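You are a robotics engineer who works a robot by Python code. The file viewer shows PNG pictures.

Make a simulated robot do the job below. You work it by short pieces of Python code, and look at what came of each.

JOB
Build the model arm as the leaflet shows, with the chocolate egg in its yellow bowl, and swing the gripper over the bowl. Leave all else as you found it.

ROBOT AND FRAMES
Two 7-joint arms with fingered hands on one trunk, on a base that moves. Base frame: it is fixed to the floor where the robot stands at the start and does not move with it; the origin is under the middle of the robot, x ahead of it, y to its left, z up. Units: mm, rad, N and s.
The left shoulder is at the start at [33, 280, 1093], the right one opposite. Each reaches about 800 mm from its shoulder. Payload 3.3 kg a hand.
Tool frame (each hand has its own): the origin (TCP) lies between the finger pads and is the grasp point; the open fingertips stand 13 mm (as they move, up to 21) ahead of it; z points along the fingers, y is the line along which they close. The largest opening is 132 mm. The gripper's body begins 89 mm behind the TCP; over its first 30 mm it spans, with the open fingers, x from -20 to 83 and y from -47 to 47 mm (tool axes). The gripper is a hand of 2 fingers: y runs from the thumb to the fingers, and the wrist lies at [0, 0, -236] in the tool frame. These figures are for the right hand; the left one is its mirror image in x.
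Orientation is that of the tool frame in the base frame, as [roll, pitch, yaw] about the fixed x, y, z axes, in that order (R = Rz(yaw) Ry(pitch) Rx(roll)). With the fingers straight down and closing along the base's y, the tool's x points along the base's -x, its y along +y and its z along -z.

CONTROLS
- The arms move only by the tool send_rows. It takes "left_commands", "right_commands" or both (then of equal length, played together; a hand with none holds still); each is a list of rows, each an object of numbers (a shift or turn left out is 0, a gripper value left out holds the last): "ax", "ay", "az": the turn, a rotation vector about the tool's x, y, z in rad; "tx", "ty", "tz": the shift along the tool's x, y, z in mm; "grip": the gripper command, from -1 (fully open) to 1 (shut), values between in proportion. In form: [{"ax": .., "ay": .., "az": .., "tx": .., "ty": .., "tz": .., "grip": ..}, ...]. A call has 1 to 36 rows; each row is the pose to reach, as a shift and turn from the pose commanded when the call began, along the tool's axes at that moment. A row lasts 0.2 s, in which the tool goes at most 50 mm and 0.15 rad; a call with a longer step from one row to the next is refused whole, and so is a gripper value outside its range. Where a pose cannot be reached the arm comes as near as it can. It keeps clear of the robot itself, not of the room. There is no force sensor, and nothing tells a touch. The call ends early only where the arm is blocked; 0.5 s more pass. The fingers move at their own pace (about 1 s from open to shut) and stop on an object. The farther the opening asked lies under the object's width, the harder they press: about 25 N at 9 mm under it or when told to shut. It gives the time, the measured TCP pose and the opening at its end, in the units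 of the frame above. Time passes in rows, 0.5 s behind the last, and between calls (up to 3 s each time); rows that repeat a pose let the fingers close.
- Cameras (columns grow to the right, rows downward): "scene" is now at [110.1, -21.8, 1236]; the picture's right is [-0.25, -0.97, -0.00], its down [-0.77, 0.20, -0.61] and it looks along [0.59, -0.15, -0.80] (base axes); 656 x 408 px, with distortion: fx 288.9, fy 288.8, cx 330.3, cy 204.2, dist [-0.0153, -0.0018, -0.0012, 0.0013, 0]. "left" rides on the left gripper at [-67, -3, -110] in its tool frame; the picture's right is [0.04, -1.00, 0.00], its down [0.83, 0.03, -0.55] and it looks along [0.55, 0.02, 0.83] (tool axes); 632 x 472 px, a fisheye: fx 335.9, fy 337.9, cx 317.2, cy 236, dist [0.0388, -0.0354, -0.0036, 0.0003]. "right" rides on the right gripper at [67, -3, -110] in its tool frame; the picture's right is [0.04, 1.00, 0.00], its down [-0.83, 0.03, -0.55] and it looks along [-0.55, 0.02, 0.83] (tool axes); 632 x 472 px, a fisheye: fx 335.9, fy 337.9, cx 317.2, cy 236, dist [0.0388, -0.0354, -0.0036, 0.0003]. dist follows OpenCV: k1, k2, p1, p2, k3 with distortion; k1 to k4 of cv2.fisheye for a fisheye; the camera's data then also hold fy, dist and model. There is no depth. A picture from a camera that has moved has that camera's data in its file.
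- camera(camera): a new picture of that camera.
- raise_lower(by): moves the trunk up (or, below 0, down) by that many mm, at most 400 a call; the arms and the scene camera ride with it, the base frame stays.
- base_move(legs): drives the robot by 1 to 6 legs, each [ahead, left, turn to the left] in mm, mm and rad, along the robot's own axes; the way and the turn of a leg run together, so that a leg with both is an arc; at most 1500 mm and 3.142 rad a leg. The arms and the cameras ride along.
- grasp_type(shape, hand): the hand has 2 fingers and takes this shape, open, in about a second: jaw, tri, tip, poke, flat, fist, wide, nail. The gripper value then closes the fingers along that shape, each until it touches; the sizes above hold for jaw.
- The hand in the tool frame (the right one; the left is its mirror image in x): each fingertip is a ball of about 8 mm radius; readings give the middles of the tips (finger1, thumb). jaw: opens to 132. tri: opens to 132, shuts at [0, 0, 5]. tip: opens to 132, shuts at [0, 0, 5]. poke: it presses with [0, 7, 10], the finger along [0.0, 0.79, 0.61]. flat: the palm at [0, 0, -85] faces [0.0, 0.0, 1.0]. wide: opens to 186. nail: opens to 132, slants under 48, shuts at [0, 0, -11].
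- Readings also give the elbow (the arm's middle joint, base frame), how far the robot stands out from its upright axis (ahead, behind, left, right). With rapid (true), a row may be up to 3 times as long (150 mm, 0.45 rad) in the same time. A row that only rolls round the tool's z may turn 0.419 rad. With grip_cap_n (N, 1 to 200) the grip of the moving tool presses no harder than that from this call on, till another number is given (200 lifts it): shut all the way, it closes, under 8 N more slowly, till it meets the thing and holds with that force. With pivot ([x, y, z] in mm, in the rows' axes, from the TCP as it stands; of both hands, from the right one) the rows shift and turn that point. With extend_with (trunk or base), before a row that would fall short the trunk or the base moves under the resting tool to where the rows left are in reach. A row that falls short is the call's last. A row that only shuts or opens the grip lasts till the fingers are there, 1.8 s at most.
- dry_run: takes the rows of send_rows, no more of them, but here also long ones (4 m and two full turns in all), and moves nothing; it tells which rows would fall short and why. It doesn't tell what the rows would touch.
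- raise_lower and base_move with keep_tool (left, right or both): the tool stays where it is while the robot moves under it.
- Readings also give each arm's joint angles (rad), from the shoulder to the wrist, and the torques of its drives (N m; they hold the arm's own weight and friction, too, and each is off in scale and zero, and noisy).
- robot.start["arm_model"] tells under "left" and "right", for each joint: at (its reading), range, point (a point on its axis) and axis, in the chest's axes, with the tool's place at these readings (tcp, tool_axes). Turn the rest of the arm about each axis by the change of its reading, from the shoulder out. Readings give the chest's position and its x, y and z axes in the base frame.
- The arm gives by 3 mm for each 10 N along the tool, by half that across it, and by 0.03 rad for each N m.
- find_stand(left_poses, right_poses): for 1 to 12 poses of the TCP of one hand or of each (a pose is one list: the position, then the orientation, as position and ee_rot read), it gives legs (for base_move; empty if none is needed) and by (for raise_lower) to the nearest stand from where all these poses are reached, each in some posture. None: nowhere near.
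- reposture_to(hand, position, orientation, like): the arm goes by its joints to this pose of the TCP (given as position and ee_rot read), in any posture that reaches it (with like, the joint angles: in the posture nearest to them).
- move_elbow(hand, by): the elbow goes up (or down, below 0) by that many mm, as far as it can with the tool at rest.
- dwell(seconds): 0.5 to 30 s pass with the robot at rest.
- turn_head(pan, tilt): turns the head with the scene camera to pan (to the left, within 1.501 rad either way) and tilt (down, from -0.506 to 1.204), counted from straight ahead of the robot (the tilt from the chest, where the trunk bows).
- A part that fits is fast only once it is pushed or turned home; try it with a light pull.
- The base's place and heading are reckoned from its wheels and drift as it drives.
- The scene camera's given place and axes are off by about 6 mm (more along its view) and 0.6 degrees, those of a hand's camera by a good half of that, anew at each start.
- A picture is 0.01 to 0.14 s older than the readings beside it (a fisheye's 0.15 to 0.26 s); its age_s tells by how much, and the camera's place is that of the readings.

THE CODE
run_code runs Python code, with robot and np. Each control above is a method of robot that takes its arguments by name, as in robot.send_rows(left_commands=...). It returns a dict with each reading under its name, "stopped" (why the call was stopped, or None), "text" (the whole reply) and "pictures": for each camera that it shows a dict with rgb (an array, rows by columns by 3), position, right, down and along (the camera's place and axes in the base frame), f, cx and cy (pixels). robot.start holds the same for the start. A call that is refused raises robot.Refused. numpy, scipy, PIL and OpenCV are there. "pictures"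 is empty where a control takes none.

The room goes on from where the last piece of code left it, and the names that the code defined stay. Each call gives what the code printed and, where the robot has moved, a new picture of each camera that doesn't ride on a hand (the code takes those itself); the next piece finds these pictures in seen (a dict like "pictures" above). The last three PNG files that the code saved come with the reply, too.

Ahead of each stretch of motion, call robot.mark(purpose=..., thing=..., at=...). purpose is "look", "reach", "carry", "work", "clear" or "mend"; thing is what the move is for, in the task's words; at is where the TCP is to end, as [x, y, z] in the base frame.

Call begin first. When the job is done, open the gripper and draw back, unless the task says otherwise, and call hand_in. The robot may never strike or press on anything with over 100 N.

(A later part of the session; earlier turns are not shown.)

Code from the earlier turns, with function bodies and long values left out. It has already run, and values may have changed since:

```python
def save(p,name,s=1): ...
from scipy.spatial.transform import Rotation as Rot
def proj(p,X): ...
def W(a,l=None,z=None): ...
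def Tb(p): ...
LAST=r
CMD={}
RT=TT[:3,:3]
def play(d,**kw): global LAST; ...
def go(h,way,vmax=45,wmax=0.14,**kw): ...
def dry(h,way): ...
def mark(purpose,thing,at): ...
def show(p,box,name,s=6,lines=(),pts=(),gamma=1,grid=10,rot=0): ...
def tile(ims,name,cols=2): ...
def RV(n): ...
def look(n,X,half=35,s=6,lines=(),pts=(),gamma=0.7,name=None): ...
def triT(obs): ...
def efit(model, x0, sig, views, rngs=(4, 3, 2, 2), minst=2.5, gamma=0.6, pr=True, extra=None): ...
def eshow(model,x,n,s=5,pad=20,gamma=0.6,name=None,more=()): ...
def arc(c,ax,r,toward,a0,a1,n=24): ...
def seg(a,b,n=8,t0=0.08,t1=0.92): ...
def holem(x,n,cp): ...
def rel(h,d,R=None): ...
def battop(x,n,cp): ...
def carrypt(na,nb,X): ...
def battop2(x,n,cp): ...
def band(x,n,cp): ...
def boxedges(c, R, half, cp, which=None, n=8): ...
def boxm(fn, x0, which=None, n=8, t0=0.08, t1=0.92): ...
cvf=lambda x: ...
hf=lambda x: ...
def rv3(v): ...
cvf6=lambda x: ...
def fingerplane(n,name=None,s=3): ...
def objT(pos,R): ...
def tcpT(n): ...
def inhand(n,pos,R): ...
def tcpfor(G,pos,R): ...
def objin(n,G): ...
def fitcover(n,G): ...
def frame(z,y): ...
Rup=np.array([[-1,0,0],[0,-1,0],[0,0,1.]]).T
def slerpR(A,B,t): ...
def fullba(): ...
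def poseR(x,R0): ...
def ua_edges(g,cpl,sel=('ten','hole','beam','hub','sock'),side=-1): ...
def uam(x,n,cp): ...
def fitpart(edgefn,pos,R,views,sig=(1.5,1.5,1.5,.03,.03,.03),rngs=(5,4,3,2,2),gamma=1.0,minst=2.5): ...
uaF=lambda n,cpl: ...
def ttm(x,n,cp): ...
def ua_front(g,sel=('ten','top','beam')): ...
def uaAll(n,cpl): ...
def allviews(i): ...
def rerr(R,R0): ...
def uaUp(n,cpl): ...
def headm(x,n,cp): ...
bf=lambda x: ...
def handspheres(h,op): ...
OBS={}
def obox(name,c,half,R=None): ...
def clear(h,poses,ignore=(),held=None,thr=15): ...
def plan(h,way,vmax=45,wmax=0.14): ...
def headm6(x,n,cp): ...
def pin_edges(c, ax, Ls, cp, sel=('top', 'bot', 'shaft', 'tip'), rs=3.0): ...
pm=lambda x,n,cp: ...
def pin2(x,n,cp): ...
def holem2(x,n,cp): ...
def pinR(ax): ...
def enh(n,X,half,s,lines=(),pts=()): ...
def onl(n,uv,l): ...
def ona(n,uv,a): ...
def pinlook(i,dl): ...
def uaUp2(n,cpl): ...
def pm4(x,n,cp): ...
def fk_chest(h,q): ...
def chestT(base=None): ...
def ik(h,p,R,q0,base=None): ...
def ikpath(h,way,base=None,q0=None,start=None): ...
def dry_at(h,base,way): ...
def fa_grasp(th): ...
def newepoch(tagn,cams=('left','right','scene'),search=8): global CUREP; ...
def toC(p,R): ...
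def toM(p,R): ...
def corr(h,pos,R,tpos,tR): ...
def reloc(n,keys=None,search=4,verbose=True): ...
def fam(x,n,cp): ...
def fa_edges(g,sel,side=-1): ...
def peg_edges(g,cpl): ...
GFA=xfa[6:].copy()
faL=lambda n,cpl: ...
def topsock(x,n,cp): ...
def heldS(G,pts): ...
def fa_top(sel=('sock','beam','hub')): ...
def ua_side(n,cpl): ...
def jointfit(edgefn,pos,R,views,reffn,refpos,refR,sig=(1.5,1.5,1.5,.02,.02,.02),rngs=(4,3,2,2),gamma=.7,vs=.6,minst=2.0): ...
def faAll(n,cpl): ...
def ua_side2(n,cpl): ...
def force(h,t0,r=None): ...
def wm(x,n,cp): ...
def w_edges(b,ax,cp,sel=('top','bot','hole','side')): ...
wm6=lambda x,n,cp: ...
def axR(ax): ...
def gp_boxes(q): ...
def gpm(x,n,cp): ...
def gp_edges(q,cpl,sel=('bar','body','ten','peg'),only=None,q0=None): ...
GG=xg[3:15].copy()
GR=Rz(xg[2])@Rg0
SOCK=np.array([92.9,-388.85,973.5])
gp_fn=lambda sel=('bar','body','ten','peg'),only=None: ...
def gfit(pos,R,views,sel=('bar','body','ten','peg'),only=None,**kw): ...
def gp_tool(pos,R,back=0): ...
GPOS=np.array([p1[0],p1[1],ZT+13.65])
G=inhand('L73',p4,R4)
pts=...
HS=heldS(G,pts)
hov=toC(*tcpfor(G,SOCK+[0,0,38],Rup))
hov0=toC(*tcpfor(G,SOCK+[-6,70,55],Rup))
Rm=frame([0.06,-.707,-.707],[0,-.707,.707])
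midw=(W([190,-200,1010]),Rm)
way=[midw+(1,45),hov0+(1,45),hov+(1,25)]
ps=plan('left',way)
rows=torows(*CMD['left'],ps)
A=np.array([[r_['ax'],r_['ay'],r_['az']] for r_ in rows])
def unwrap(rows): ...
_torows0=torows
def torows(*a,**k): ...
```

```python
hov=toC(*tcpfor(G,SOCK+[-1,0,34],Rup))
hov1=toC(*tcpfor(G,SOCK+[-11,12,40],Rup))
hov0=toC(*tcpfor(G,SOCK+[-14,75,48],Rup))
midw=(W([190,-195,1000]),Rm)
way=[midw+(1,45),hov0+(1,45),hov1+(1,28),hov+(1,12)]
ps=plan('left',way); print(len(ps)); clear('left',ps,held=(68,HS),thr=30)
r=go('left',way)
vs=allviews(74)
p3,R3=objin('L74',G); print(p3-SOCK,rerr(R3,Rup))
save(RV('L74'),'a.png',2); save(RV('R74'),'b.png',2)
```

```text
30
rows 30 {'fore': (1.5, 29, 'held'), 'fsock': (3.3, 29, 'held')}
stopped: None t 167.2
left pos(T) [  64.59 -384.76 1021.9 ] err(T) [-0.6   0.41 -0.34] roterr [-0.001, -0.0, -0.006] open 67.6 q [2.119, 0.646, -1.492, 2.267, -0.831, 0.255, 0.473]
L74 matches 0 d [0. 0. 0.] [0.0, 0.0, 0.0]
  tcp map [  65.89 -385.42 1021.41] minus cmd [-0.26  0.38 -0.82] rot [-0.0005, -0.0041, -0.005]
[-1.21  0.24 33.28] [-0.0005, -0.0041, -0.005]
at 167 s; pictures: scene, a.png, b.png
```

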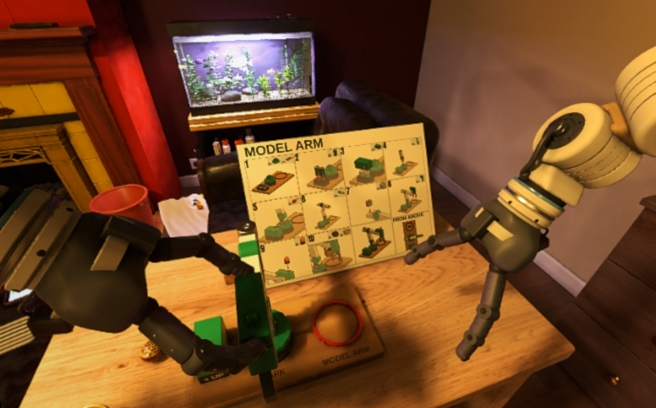

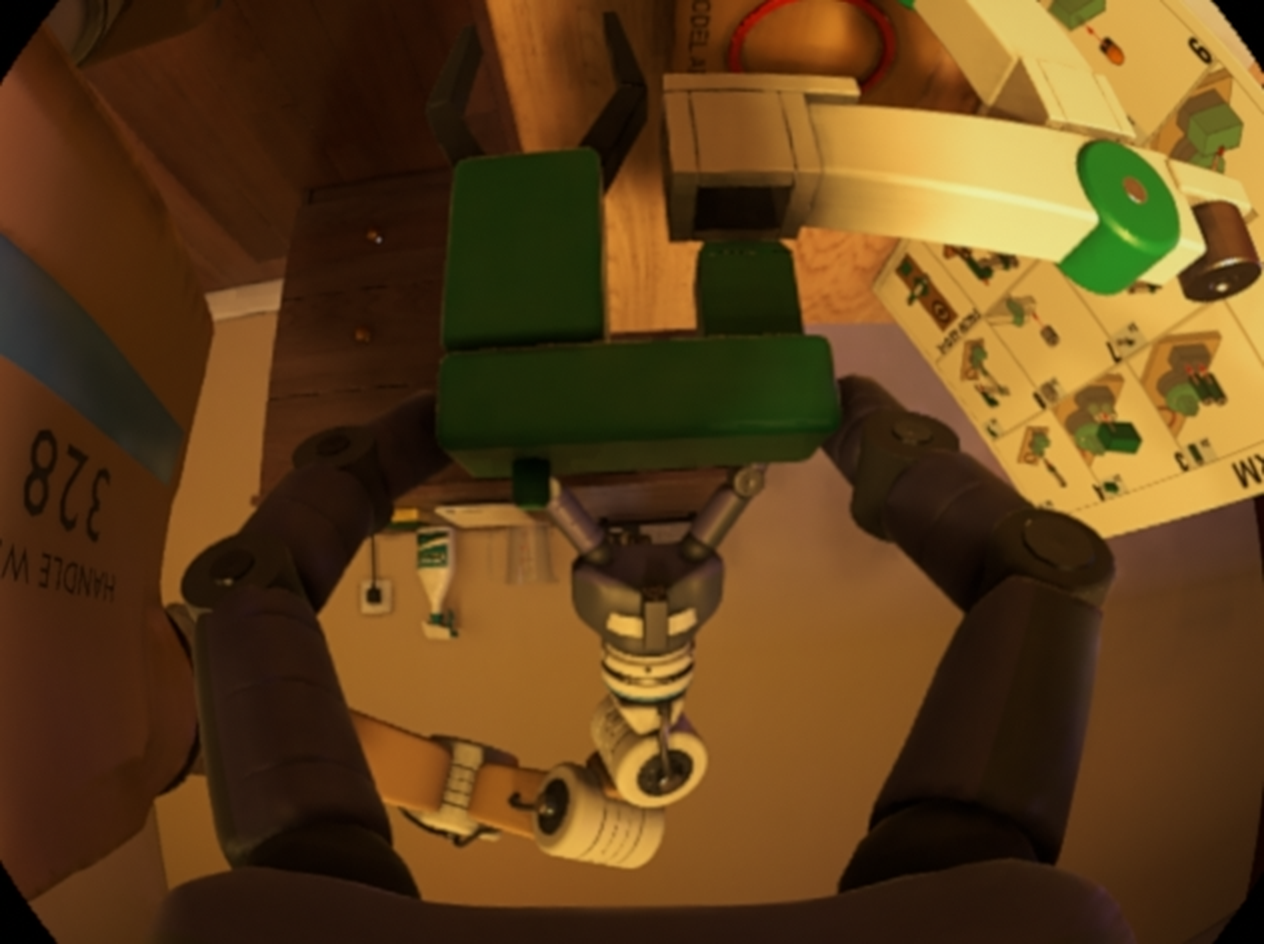

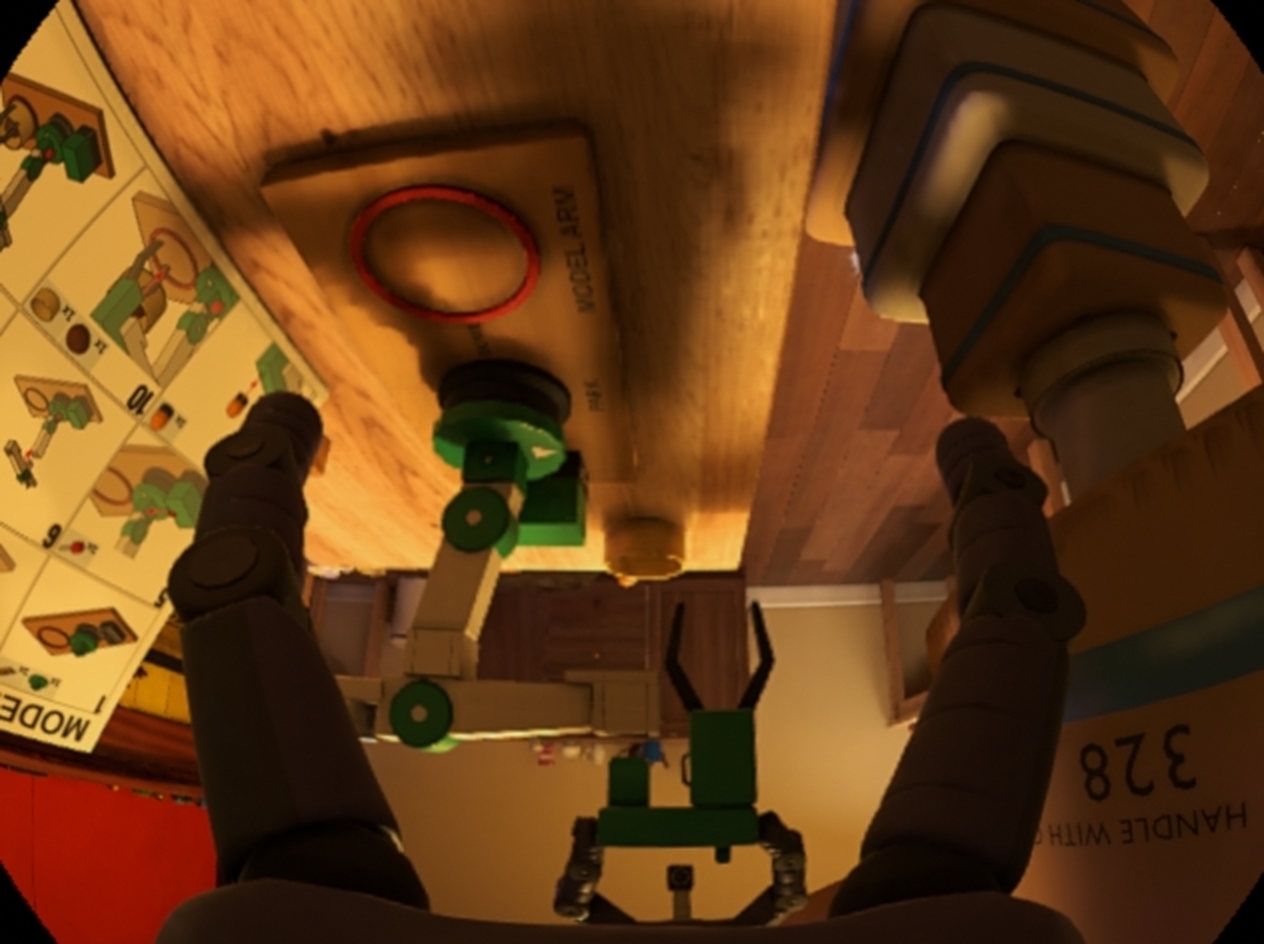

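```python
ST=np.array([92.9,-388.85,972.2])
def sock_edges(n,cpl):
    sy=np.sign(cpl[1]) if abs(cpl[1])>14 else 0
    wo,to,wi,ti=15.9,13.88,10.3,8.15;o=[]
    if n[0]=='L':
        o+=[seg([-wi,k*ti,0],[wi,k*ti,0],6,.15,.85) for k in(1,-1)]+[seg([k*wi,-ti,0],[k*wi,ti,0],5,.15,.85) for k in(1,-1)]
        o+=[seg([-wo,to,0],[wo,to,0],6),seg([wo,-to,0],[wo,to,0],6),seg([wo,-to,0],[wo,-to,-29],6),seg([-wo,-to,-29.8],[wo,-to,-29.8],6)]
    elif n[0]=='R':
        o+=[seg([wo,to,0],[wo,to,-29],8),seg([-wo,to,-29.8],[wo,to,-29.8],6),seg([-wo,-to,0],[wo,-to,0],6)]
    else:
        o+=[]
    return o
SELV={'L':('bar','body','ten','peg'),'R':('bar','body','ten'),'S':('bar',)}
def gjoint(pos,R,views,**kw):
    cpl={n:(Tb(RV(n)['position'])-pos)@R for n in views}
    return jointfit(lambda n,c:gp_edges(GG,cpl[n],SELV[n[0]],None,GG),pos,R,views,sock_edges,ST,Rup,**kw)
p4,R4,mx=gjoint(p3,R3,['L74','R74'],vs=1.2)
print(p4-ST,rerr(R4,Rup))
tile([eshow(*mx,'L74',s=4,pad=20),eshow(*mx,'R74',s=8,pad=15)],'a.png')
look('Sx74',ST+[-20,0,30],half=60,s=7,lines=[p4+e@R4.T for e in gp_edges(GG,(Tb(RV('Sx74')['position'])-p4)@R4,q0=GG)]+[ST+e@Rup.T for e in sock_edges('L',np.zeros(3))],name='b.png')
```

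```text
fit [90.874, -386.205, 1007.741, 0.013, -0.004, 0.017, 0.712, -1.849, -0.742, -0.626, -1.768, 0.96] +- [0.138, 0.423, 0.279, 0.005, 0.002, 0.007, 0.12, 0.377, 0.277, 0.17, 0.862, 0.271] rms 0.66 used 252/272
[-2.03  2.64 35.54] [0.013, -0.0077, 0.0124]
at 167 s; pictures: a.png, b.png
```

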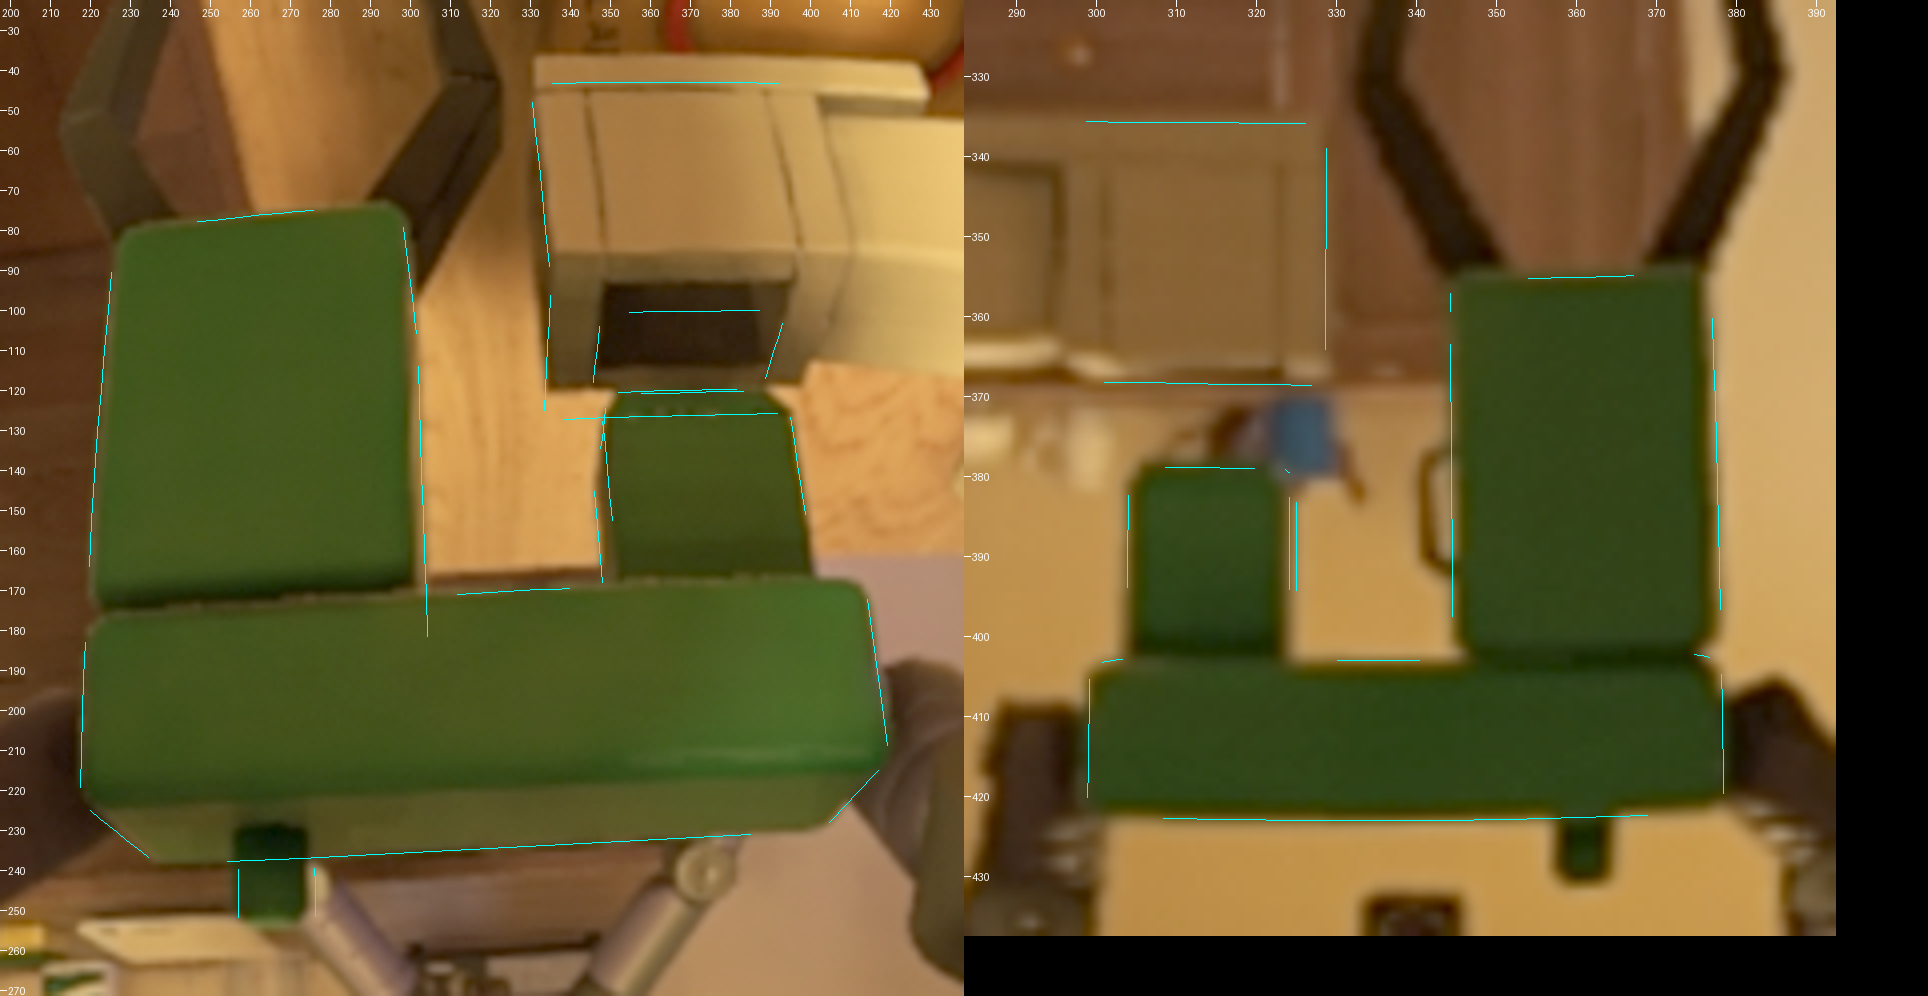

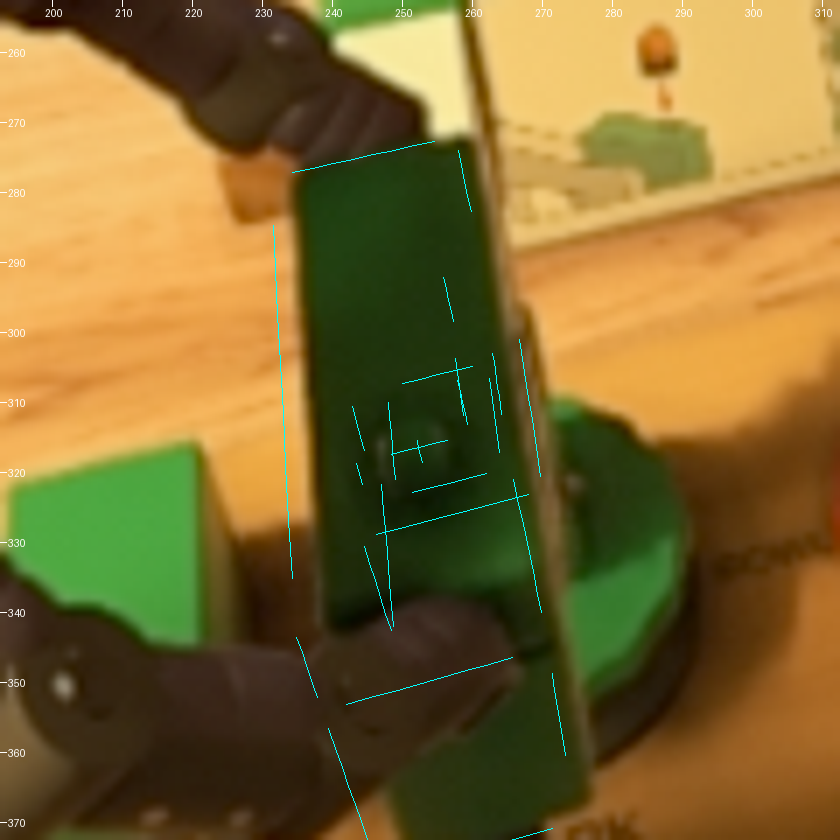

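```python
a=show(RV('L74'),(320,25,440,135),None,8,gamma=.6)
b=show(RV('L74'),(480,50,632,165),None,6,gamma=.9)
tile([a,b],'a.png')
print(GFA if 'GFA' in globals() else None)
```

```text
(n, cpl) (sel=('sock', 'beam', 'hub'))
[ 19.8   15.73  24.36  22.39  83.5   29.77  21.26  33.53  19.39  17.72  25.35  84.02 115.91  23.25  -6.59  70.27  27.71  63.5    3.63  15.31  26.58
  48.05  30.     3.87  -4.25]
at 167 s; pictures: a.png
```

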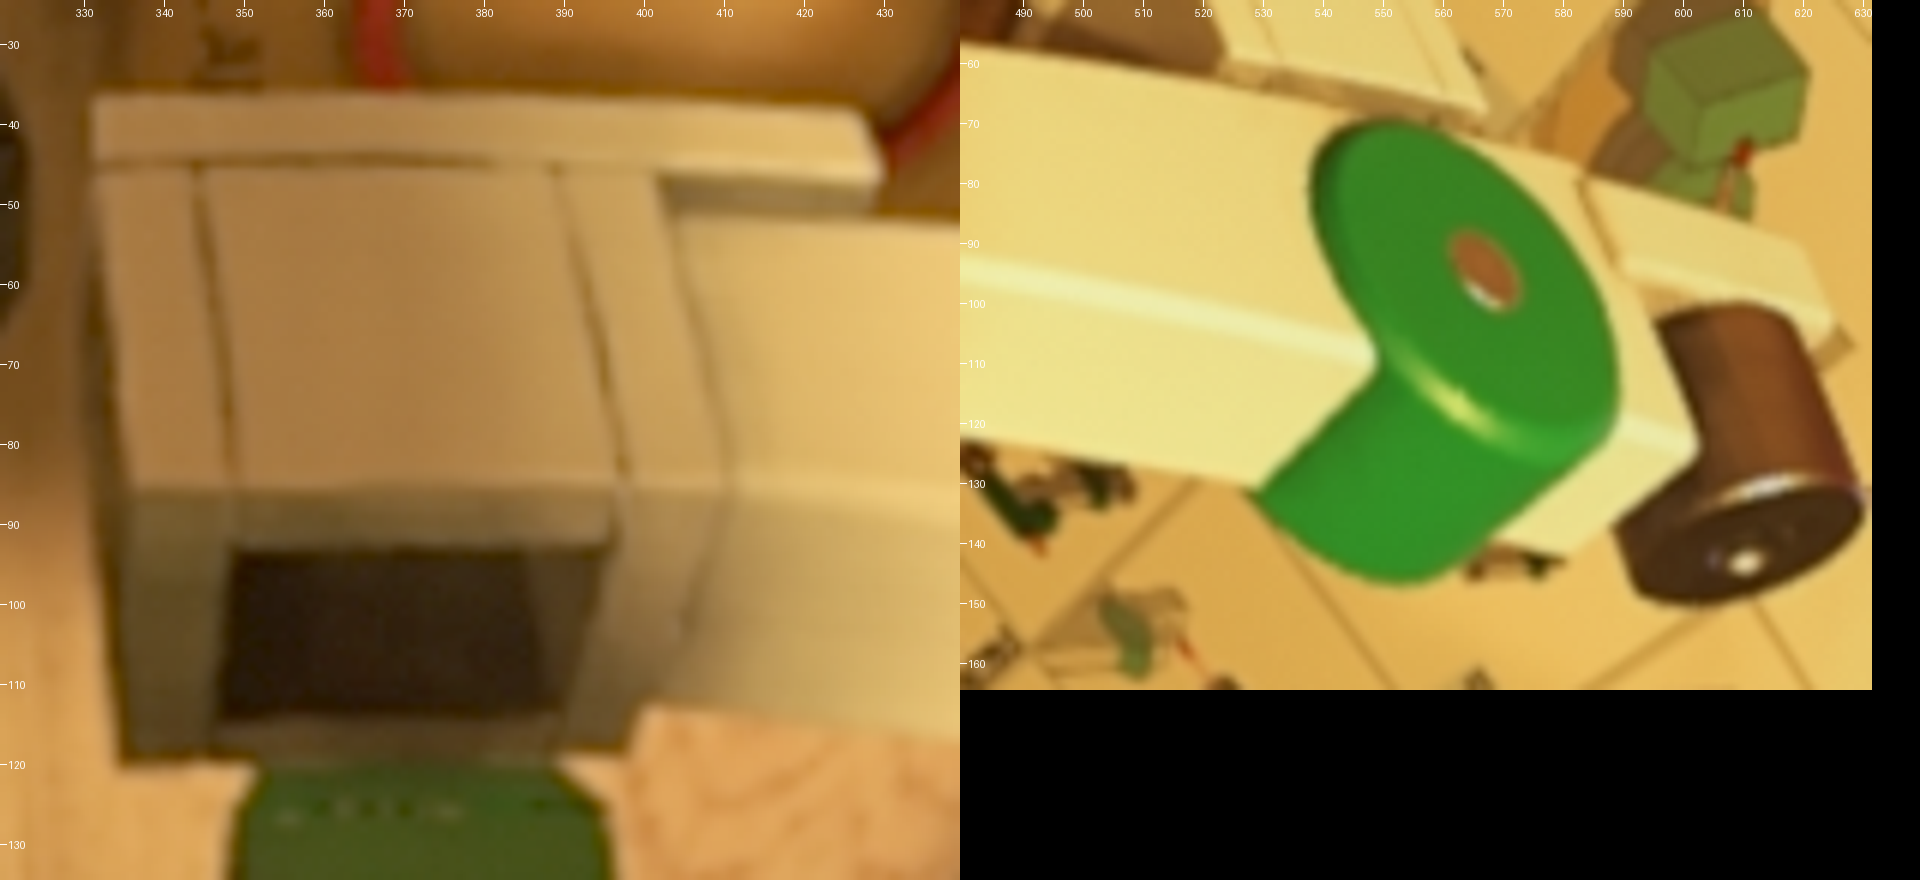

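```python
from scipy.optimize import least_squares
cor=[((110.3,-8.15,23.25),(348.3,93)),((89.7,-8.15,23.25),(396.3,92.3)),((110.3,8.15,23.25),(346.3,114.3)),((89.7,8.15,23.25),(390,113.5)),((115.9,13.88,23.25),(334.3,120.3)),((84,13.88,23.25),(398,119)),((115.9,-13.88,23.25),(336,85.5)),((84,-13.88,23.25),(411,85.3)),((115.9,-13.88,-6.6),(331,36)),((70.3,-13.88,-6.6),(427,38)),((-4.25,-13.2,19.4),(567,94.5))]
Xc=np.array([c[0] for c in cor])-[100,0,23.25];Uc=np.array([c[1] for c in cor]);pv=RV('L74')
def res(x):
    R=poseR(x,Rup); u=proj(pv,W(x[:3]+Xc@R.T))
    return np.r_[(u-Uc).ravel()/.5,(x[:3]-ST)/4,x[3:]/.02]
so=least_squares(res,[*ST,0,0,0]); print(so.x[:3]-ST,so.x[3:],np.sqrt(np.diag(np.linalg.inv(so.jac.T@so.jac))).round(3),(so.fun[:22]*.5).round(1))
pL,RL,mx=gfit(p3,R3,['L74'],sig=(1.5,1.5,1.5,.03,.03,.03),gamma=.6)
Rs=poseR(so.x,Rup)
print('part rel socket (L only)',Rup@((pL-so.x[:3])@Rs), rerr(RL,Rs))
print('tenon tip',Rup@((pL+RL@[0,0,-23.9]-so.x[:3])@Rs))
```

```text
[ 1.09  1.45 -2.47] [ 0.   -0.    0.01] [0.12 0.42 0.33 0.01 0.   0.  ] [ 0.3  0.2 -0.5  0.3  0.3 -0.4 -0.4 -0.5  0.1  0.6  0.9  0.3 -0.1 -0.   0.2 -0.4 -0.3 -0.  -0.2 -0.4 -0.2  0.5]
fit [91.549, -387.574, 1006.894, -0.014, -0.006, 0.014] +- [0.068, 0.253, 0.105, 0.006, 0.003, 0.007] rms 0.65 used 96/107
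part rel socket (L only) [-2.31  0.01 37.17] [-0.0193, -0.0066, 0.0018]
tenon tip [-2.16 -0.46 13.27]
at 167 s; pictures: none, as the robot has not moved
```

```python
def sock_edges(n,cpl):
    wo,to,wi,ti=15.9,13.88,10.3,8.15;o=[]
    if n[0]=='L':
        o+=[seg([-wi,-ti,0],[wi,-ti,0],6,.15,.85)]+[seg([k*wi,-ti,0],[k*wi,ti,0],4,.1,.6) for k in(1,-1)]
        o+=[seg([wo,-to,0],[wo,to,0],6),seg([-29,-to,-29.8],[wo,-to,-29.8],8),seg([-wo,-to,0],[wo,-to,0],6),seg([-wo-5,11.2,-1.5],[-70,11.2,4],8),seg([-35,-11.2,-23.25],[-85,-11.2,-23.25],8)]
        o+=[arc([-104.25,-13.2,-3.86],[0,1,0],3.5,[0,0,1],0,330,8)]
        if FAR: o+=[seg([-wi,ti,0],[wi,ti,0],6,.15,.85),seg([11,to,0],[wo,to,0],3,.2,.8),seg([-13,to,0],[-wo,to,0],2,.2,.8)]
    elif n[0]=='R':
        o+=[seg([wo,to,0],[wo,to,-29],8),seg([-29,to,-29.8],[wo,to,-29.8],8),seg([-wo,-to,0],[wo,-to,0],6),seg([-35,11.2,-23.25],[-75,11.2,-23.25],8),arc([-104.25,13.2,-3.86],[0,1,0],3.5,[0,0,1],0,330,8)]
    else:
        o+=[seg([-wo,to,-29.8],[wo,to,-29.8],6),seg([-60,11.2,-23.25],[-85,11.2,-23.25],6)]
    return o
FAR=True
ONLY={'L':None,'R':None,'S':lambda nm,k,s:(k==0 and s[2]>0)}
def gjoint(pos,R,views,d0=None,gamma=.6,rngs=(3,3,2,2),selv=None):
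    selv=selv or SELV
    cpl={n:(Tb(RV(n)['position'])-pos)@R for n in views}
    def m(x,n,cp):
        i=views.index(n);d=x[6+6*i:9+6*i];Rd=Rot.from_rotvec(x[9+6*i:12+6*i]).as_matrix()
        E=[x[:3]+e@poseR(x,R).T for e in gp_edges(GG,cpl[n],selv[n[0]],ONLY[n[0]],GG)]+[ST+e@Rup.T for e in sock_edges(n,None)]
        return [ST+d+(e-ST)@Rd.T for e in E]
    x0=[*pos,0,0,0];sg=[2,2,2,.02,.02,.02]
    for n in views:
        x0+=list((d0 or {}).get(n[0],[0]*6)); sg+={'L':[2,2,2,.01,.01,.01],'R':[1,1,1,.004,.004,.004],'S':[1,1,1,.003,.003,.003]}[n[0]]
    x=efit(m,x0,sg,views,rngs=rngs,gamma=gamma,minst=2.0,pr=False)
    Rr=poseR(x,R);print('part-ST',(x[:3]-ST).round(2),'rot',rerr(Rr,Rup),'tip',(x[:3]+Rr@[0,0,-23.9]-ST).round(2),'d',{n[0]:x[6+6*i:9+6*i].round(1).tolist() for i,n in enumerate(views)})
    return x[:3].copy(),Rr,(m,x),{n[0]:x[6+6*i:12+6*i] for i,n in enumerate(views)}
p5=ST+[-2.2,0,36.5]
p4,R4,mx,D0=gjoint(p5,Rup,['L74','R74','Sx74'],{'L':[1.1,1.45,-2.5,0,0,.008],'R':[-.6,0,.5,0,0,0]})
tile([eshow(*mx,'L74',s=3,pad=20),eshow(*mx,'Sx74',s=7,pad=15)],'a.png');eshow(*mx,'R74',s=7,pad=15,name='b.png')
```

```text
part-ST [-2.16 -0.21 36.84] rot [-0.0062, -0.0073, 0.0129] tip [-1.99 -0.35 12.94] d {'L': [0.9, 1.5, -2.2], 'R': [-0.5, 0.1, -0.2], 'S': [0.0, -0.7, -0.0]}
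at 167 s; pictures: b.png
```

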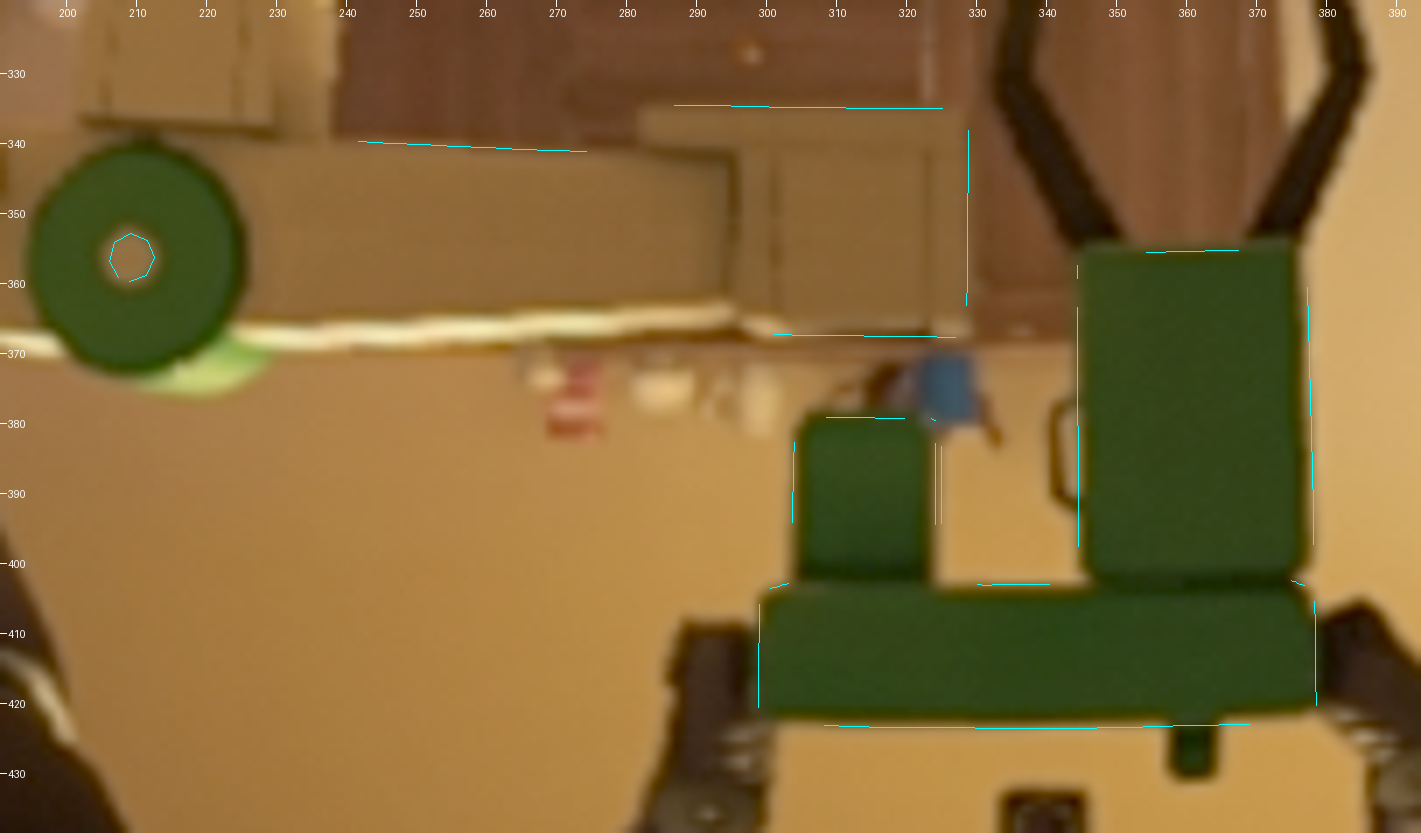

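```python
c1=corr('left',p4,R4,ST+[0,0,26],Rup)
print(Tb(c1[0])-Tb(CMD['left'][0]))
r=go('left',[tuple(c1)+(1,6)])
tq0=np.array(LAST['left_joint torques'])
vs=allviews(75)
FAR=False
p4,R4,mx,D0=gjoint(ST+[0,0,26],Rup,vs,D0)
a=eshow(*mx,'L75',s=4,pad=10); a.crop((0,0,1000,a.size[1])).save('a.png'); eshow(*mx,'R75',s=7,pad=15,name='b.png')
```

```text
[  2.31   0.44 -10.64]
stopped: None t 167.8
left pos(T) [  67.75 -383.96 1011.7 ] err(T) [0.26 0.77 0.11] roterr [-0.004, 0.001, -0.001] open 67.6 q [2.087, 0.646, -1.508, 2.26, -0.826, 0.243, 0.44]
L75 matches 3 d [0.98 0.6  0.6 ] [-0.0014, 0.0013, 0.0009]
  tcp map [  68.19 -386.23 1011.14] minus cmd [-0.26 -0.88 -0.45] rot [-0.0061, -0.0015, 0.0003]
part-ST [-0.16  0.07 28.15] rot [0.0118, -0.002, 0.0157] tip [-0.11  0.35  4.25] d {'L': [0.9, 0.0, -3.9], 'R': [-0.4, 0.2, -0.2], 'S': [0.0, -1.1, -0.0]}
at 168 s; pictures: scene, a.png, b.png
```

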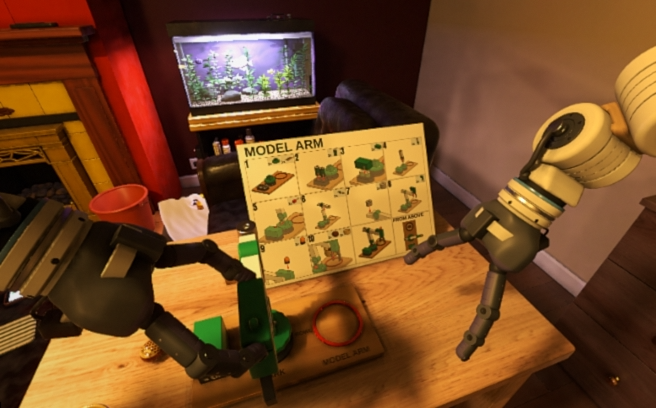

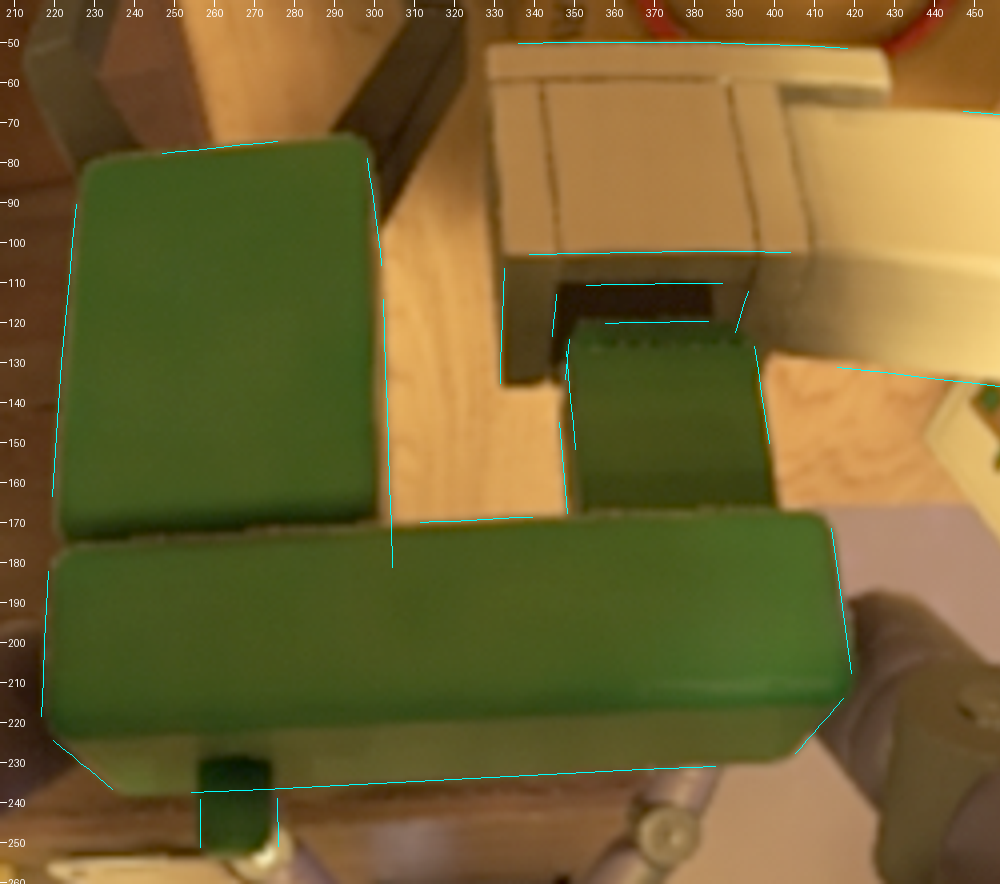

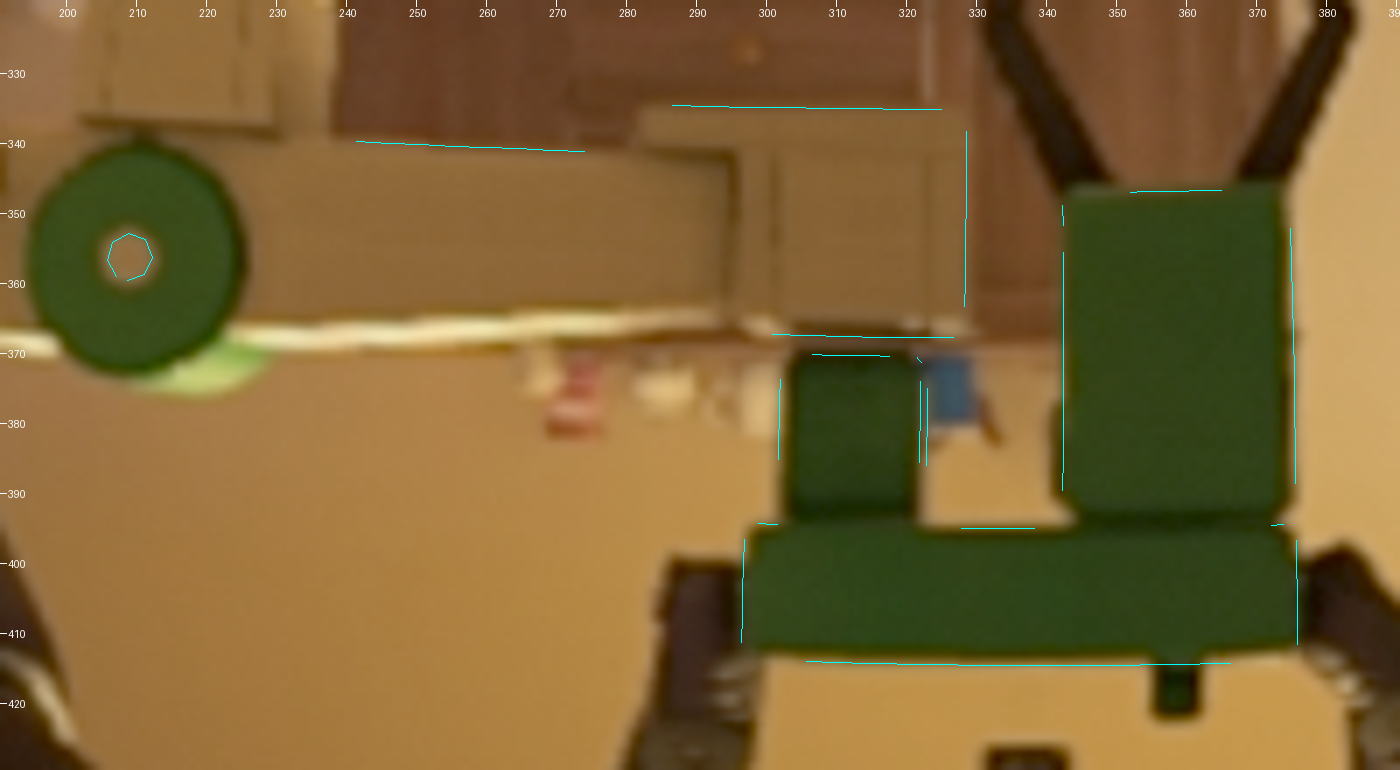

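```python
c1=corr('left',p4,R4,ST+[0,0,28.15],slerpR(R4,Rup,.5))
r=go('left',[(c1[0]+RT@[0,0,-9],c1[1],1,4),(c1[0]+RT@[0,0,-22],c1[1],1,6)])
force('left',tq0)
vs=allviews(76)
def sock_edges(n,cpl):
    wo,to,wi,ti=15.9,13.88,10.3,8.15;o=[]
    if n[0]=='L':
        o+=[seg([wo,-to,0],[wo,-to,-29],6),seg([-29,-to,-29.8],[wo,-to,-29.8],8),seg([-wo,-to,0],[wo,-to,0],6),seg([-35,-11.2,-23.25],[-85,-11.2,-23.25],8)]+[seg([k*10.4,-to,-1],[k*10.4,-to,-22],6) for k in(1,-1)]
        o+=[arc([-104.25,-13.2,-3.86],[0,1,0],3.5,[0,0,1],0,330,8)]
    elif n[0]=='R':
        o+=[seg([wo,to,0],[wo,to,-29],8),seg([-29,to,-29.8],[wo,to,-29.8],8),seg([-35,11.2,-23.25],[-75,11.2,-23.25],8),arc([-104.25,13.2,-3.86],[0,1,0],3.5,[0,0,1],0,330,8)]
    else:
        o+=[seg([-wo,to,-29.8],[wo,to,-29.8],6),seg([-60,11.2,-23.25],[-85,11.2,-23.25],6)]
    return o
SELV={'L':('bar','body','peg'),'R':('bar','body'),'S':('bar',)}
p4,R4,mx,D0=gjoint(ST+[0,0,6.2],Rup,vs,D0,rngs=(4,3,2,2))
a=eshow(*mx,'L76',s=4,pad=10); a.crop((0,0,1000,a.size[1])).save('a.png'); eshow(*mx,'R76',s=7,pad=15,name='b.png')
```

```text
stopped: None t 169.5
left pos(T) [  66.8  -383.63  988.2 ] err(T) [-0.88  0.91 -1.4 ] roterr [0.002, -0.001, 0.001] open 67.6 q [2.063, 0.648, -1.56, 2.279, -0.791, 0.194, 0.405]
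force applied (a,l,z) [ 0.7 -0.7 -0.6]
L76 matches 3 d [0.46 0.5  0.46] [-0.0012, 0.0006, 0.0005]
  tcp map [  67.29 -385.54  988.33] minus cmd [-1.36 -0.37 -1.27] rot [0.0016, -0.0015, -0.0005]
part-ST [-0.94  0.17  3.52] rot [0.0085, 0.0006, 0.0085] tip [ -0.96   0.38 -20.38] d {'L': [0.6, 0.4, -2.1], 'R': [0.4, 0.2, -0.2], 'S': [-0.0, -1.0, 0.1]}
at 169 s; pictures: scene, a.png, b.png
```

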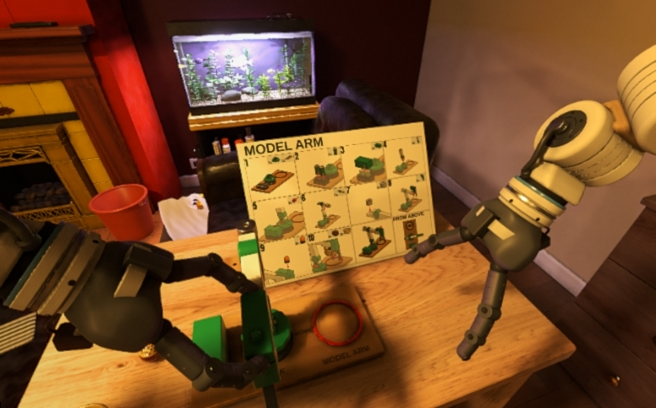

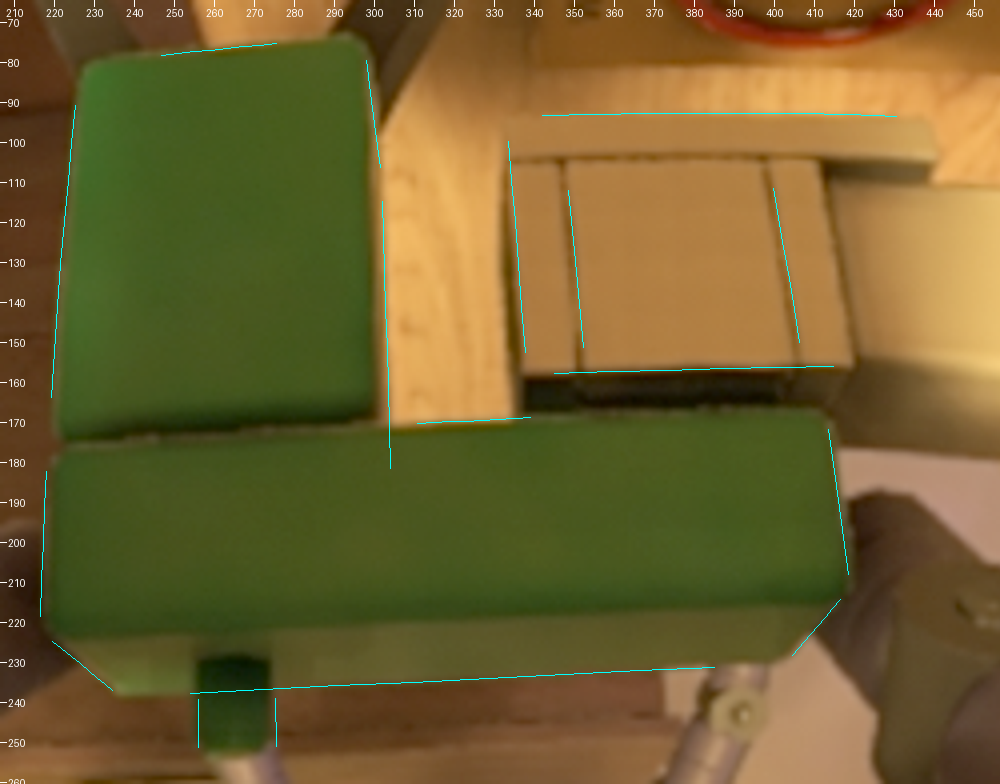

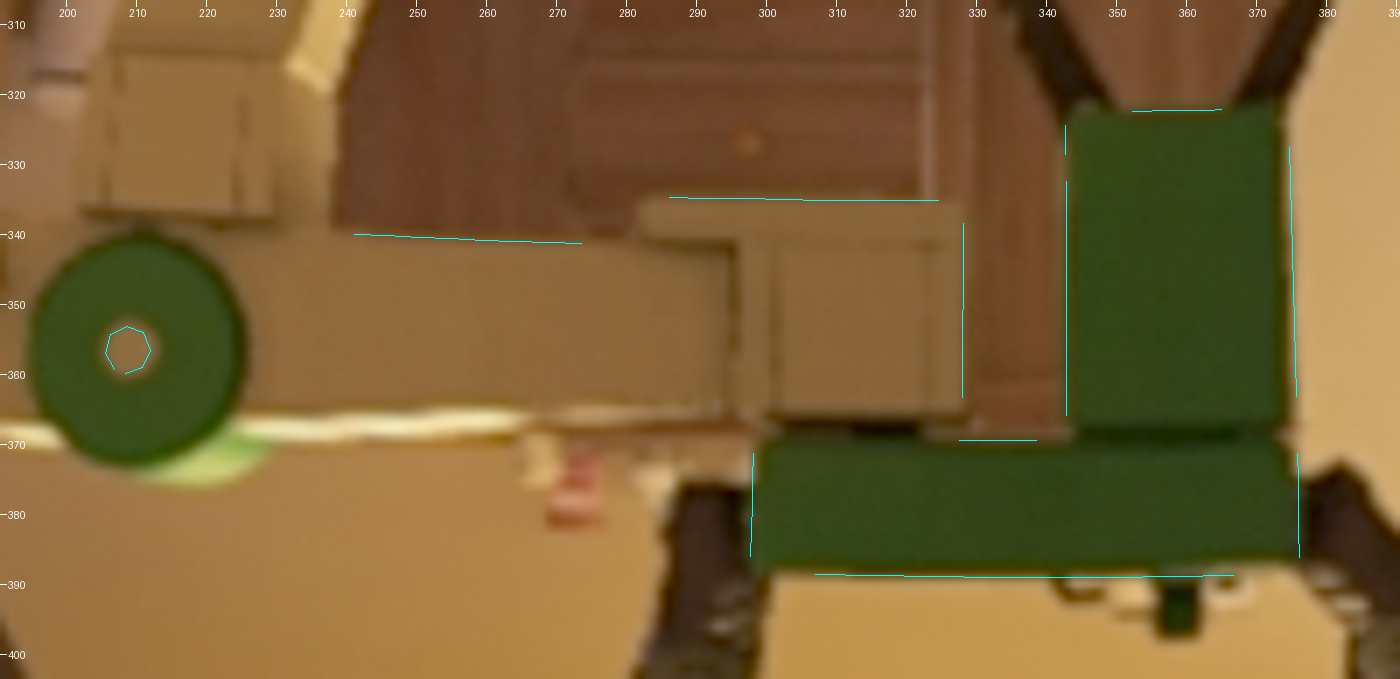

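```python
mark('work','gripper of the model arm',rel('left',[0.5,0,-9])[0])
r=go('left',[rel('left',[0.6,0,-9])+(1,3)])
force('left',tq0)
vs=allviews(77)
p4,R4,mx,D0=gjoint(ST+[-.5,0,0.7],Rup,vs,D0,rngs=(4,3,2,2))
a=eshow(*mx,'L77',s=4,pad=10); a.crop((0,0,1000,a.size[1])).save('a.png'); eshow(*mx,'R77',s=7,pad=15,name='b.png')
```

```text
stopped: None t 170.4
left pos(T) [  65.96 -382.82  985.5 ] err(T) [-2.32  1.72  4.9 ] roterr [-0.005, -0.004, -0.0] open 67.2 q [2.049, 0.651, -1.564, 2.283, -0.784, 0.178, 0.391]
force applied (a,l,z) [  3.5  -1.  -15.6]
L77 matches 0 d [0. 0. 0.] [0.0, 0.0, 0.0]
  tcp map [  67.09 -385.42  985.64] minus cmd [-2.16 -0.26  5.04] rot [-0.0058, -0.0048, 0.0001]
part-ST [-0.86  0.12  1.09] rot [0.008, -0.005, 0.0051] tip [ -0.74   0.31 -22.81] d {'L': [0.0, 0.3, -1.6], 'R': [0.1, 1.3, -1.1], 'S': [-0.0, -1.2, 0.1]}
at 170 s; pictures: scene, a.png, b.png
```

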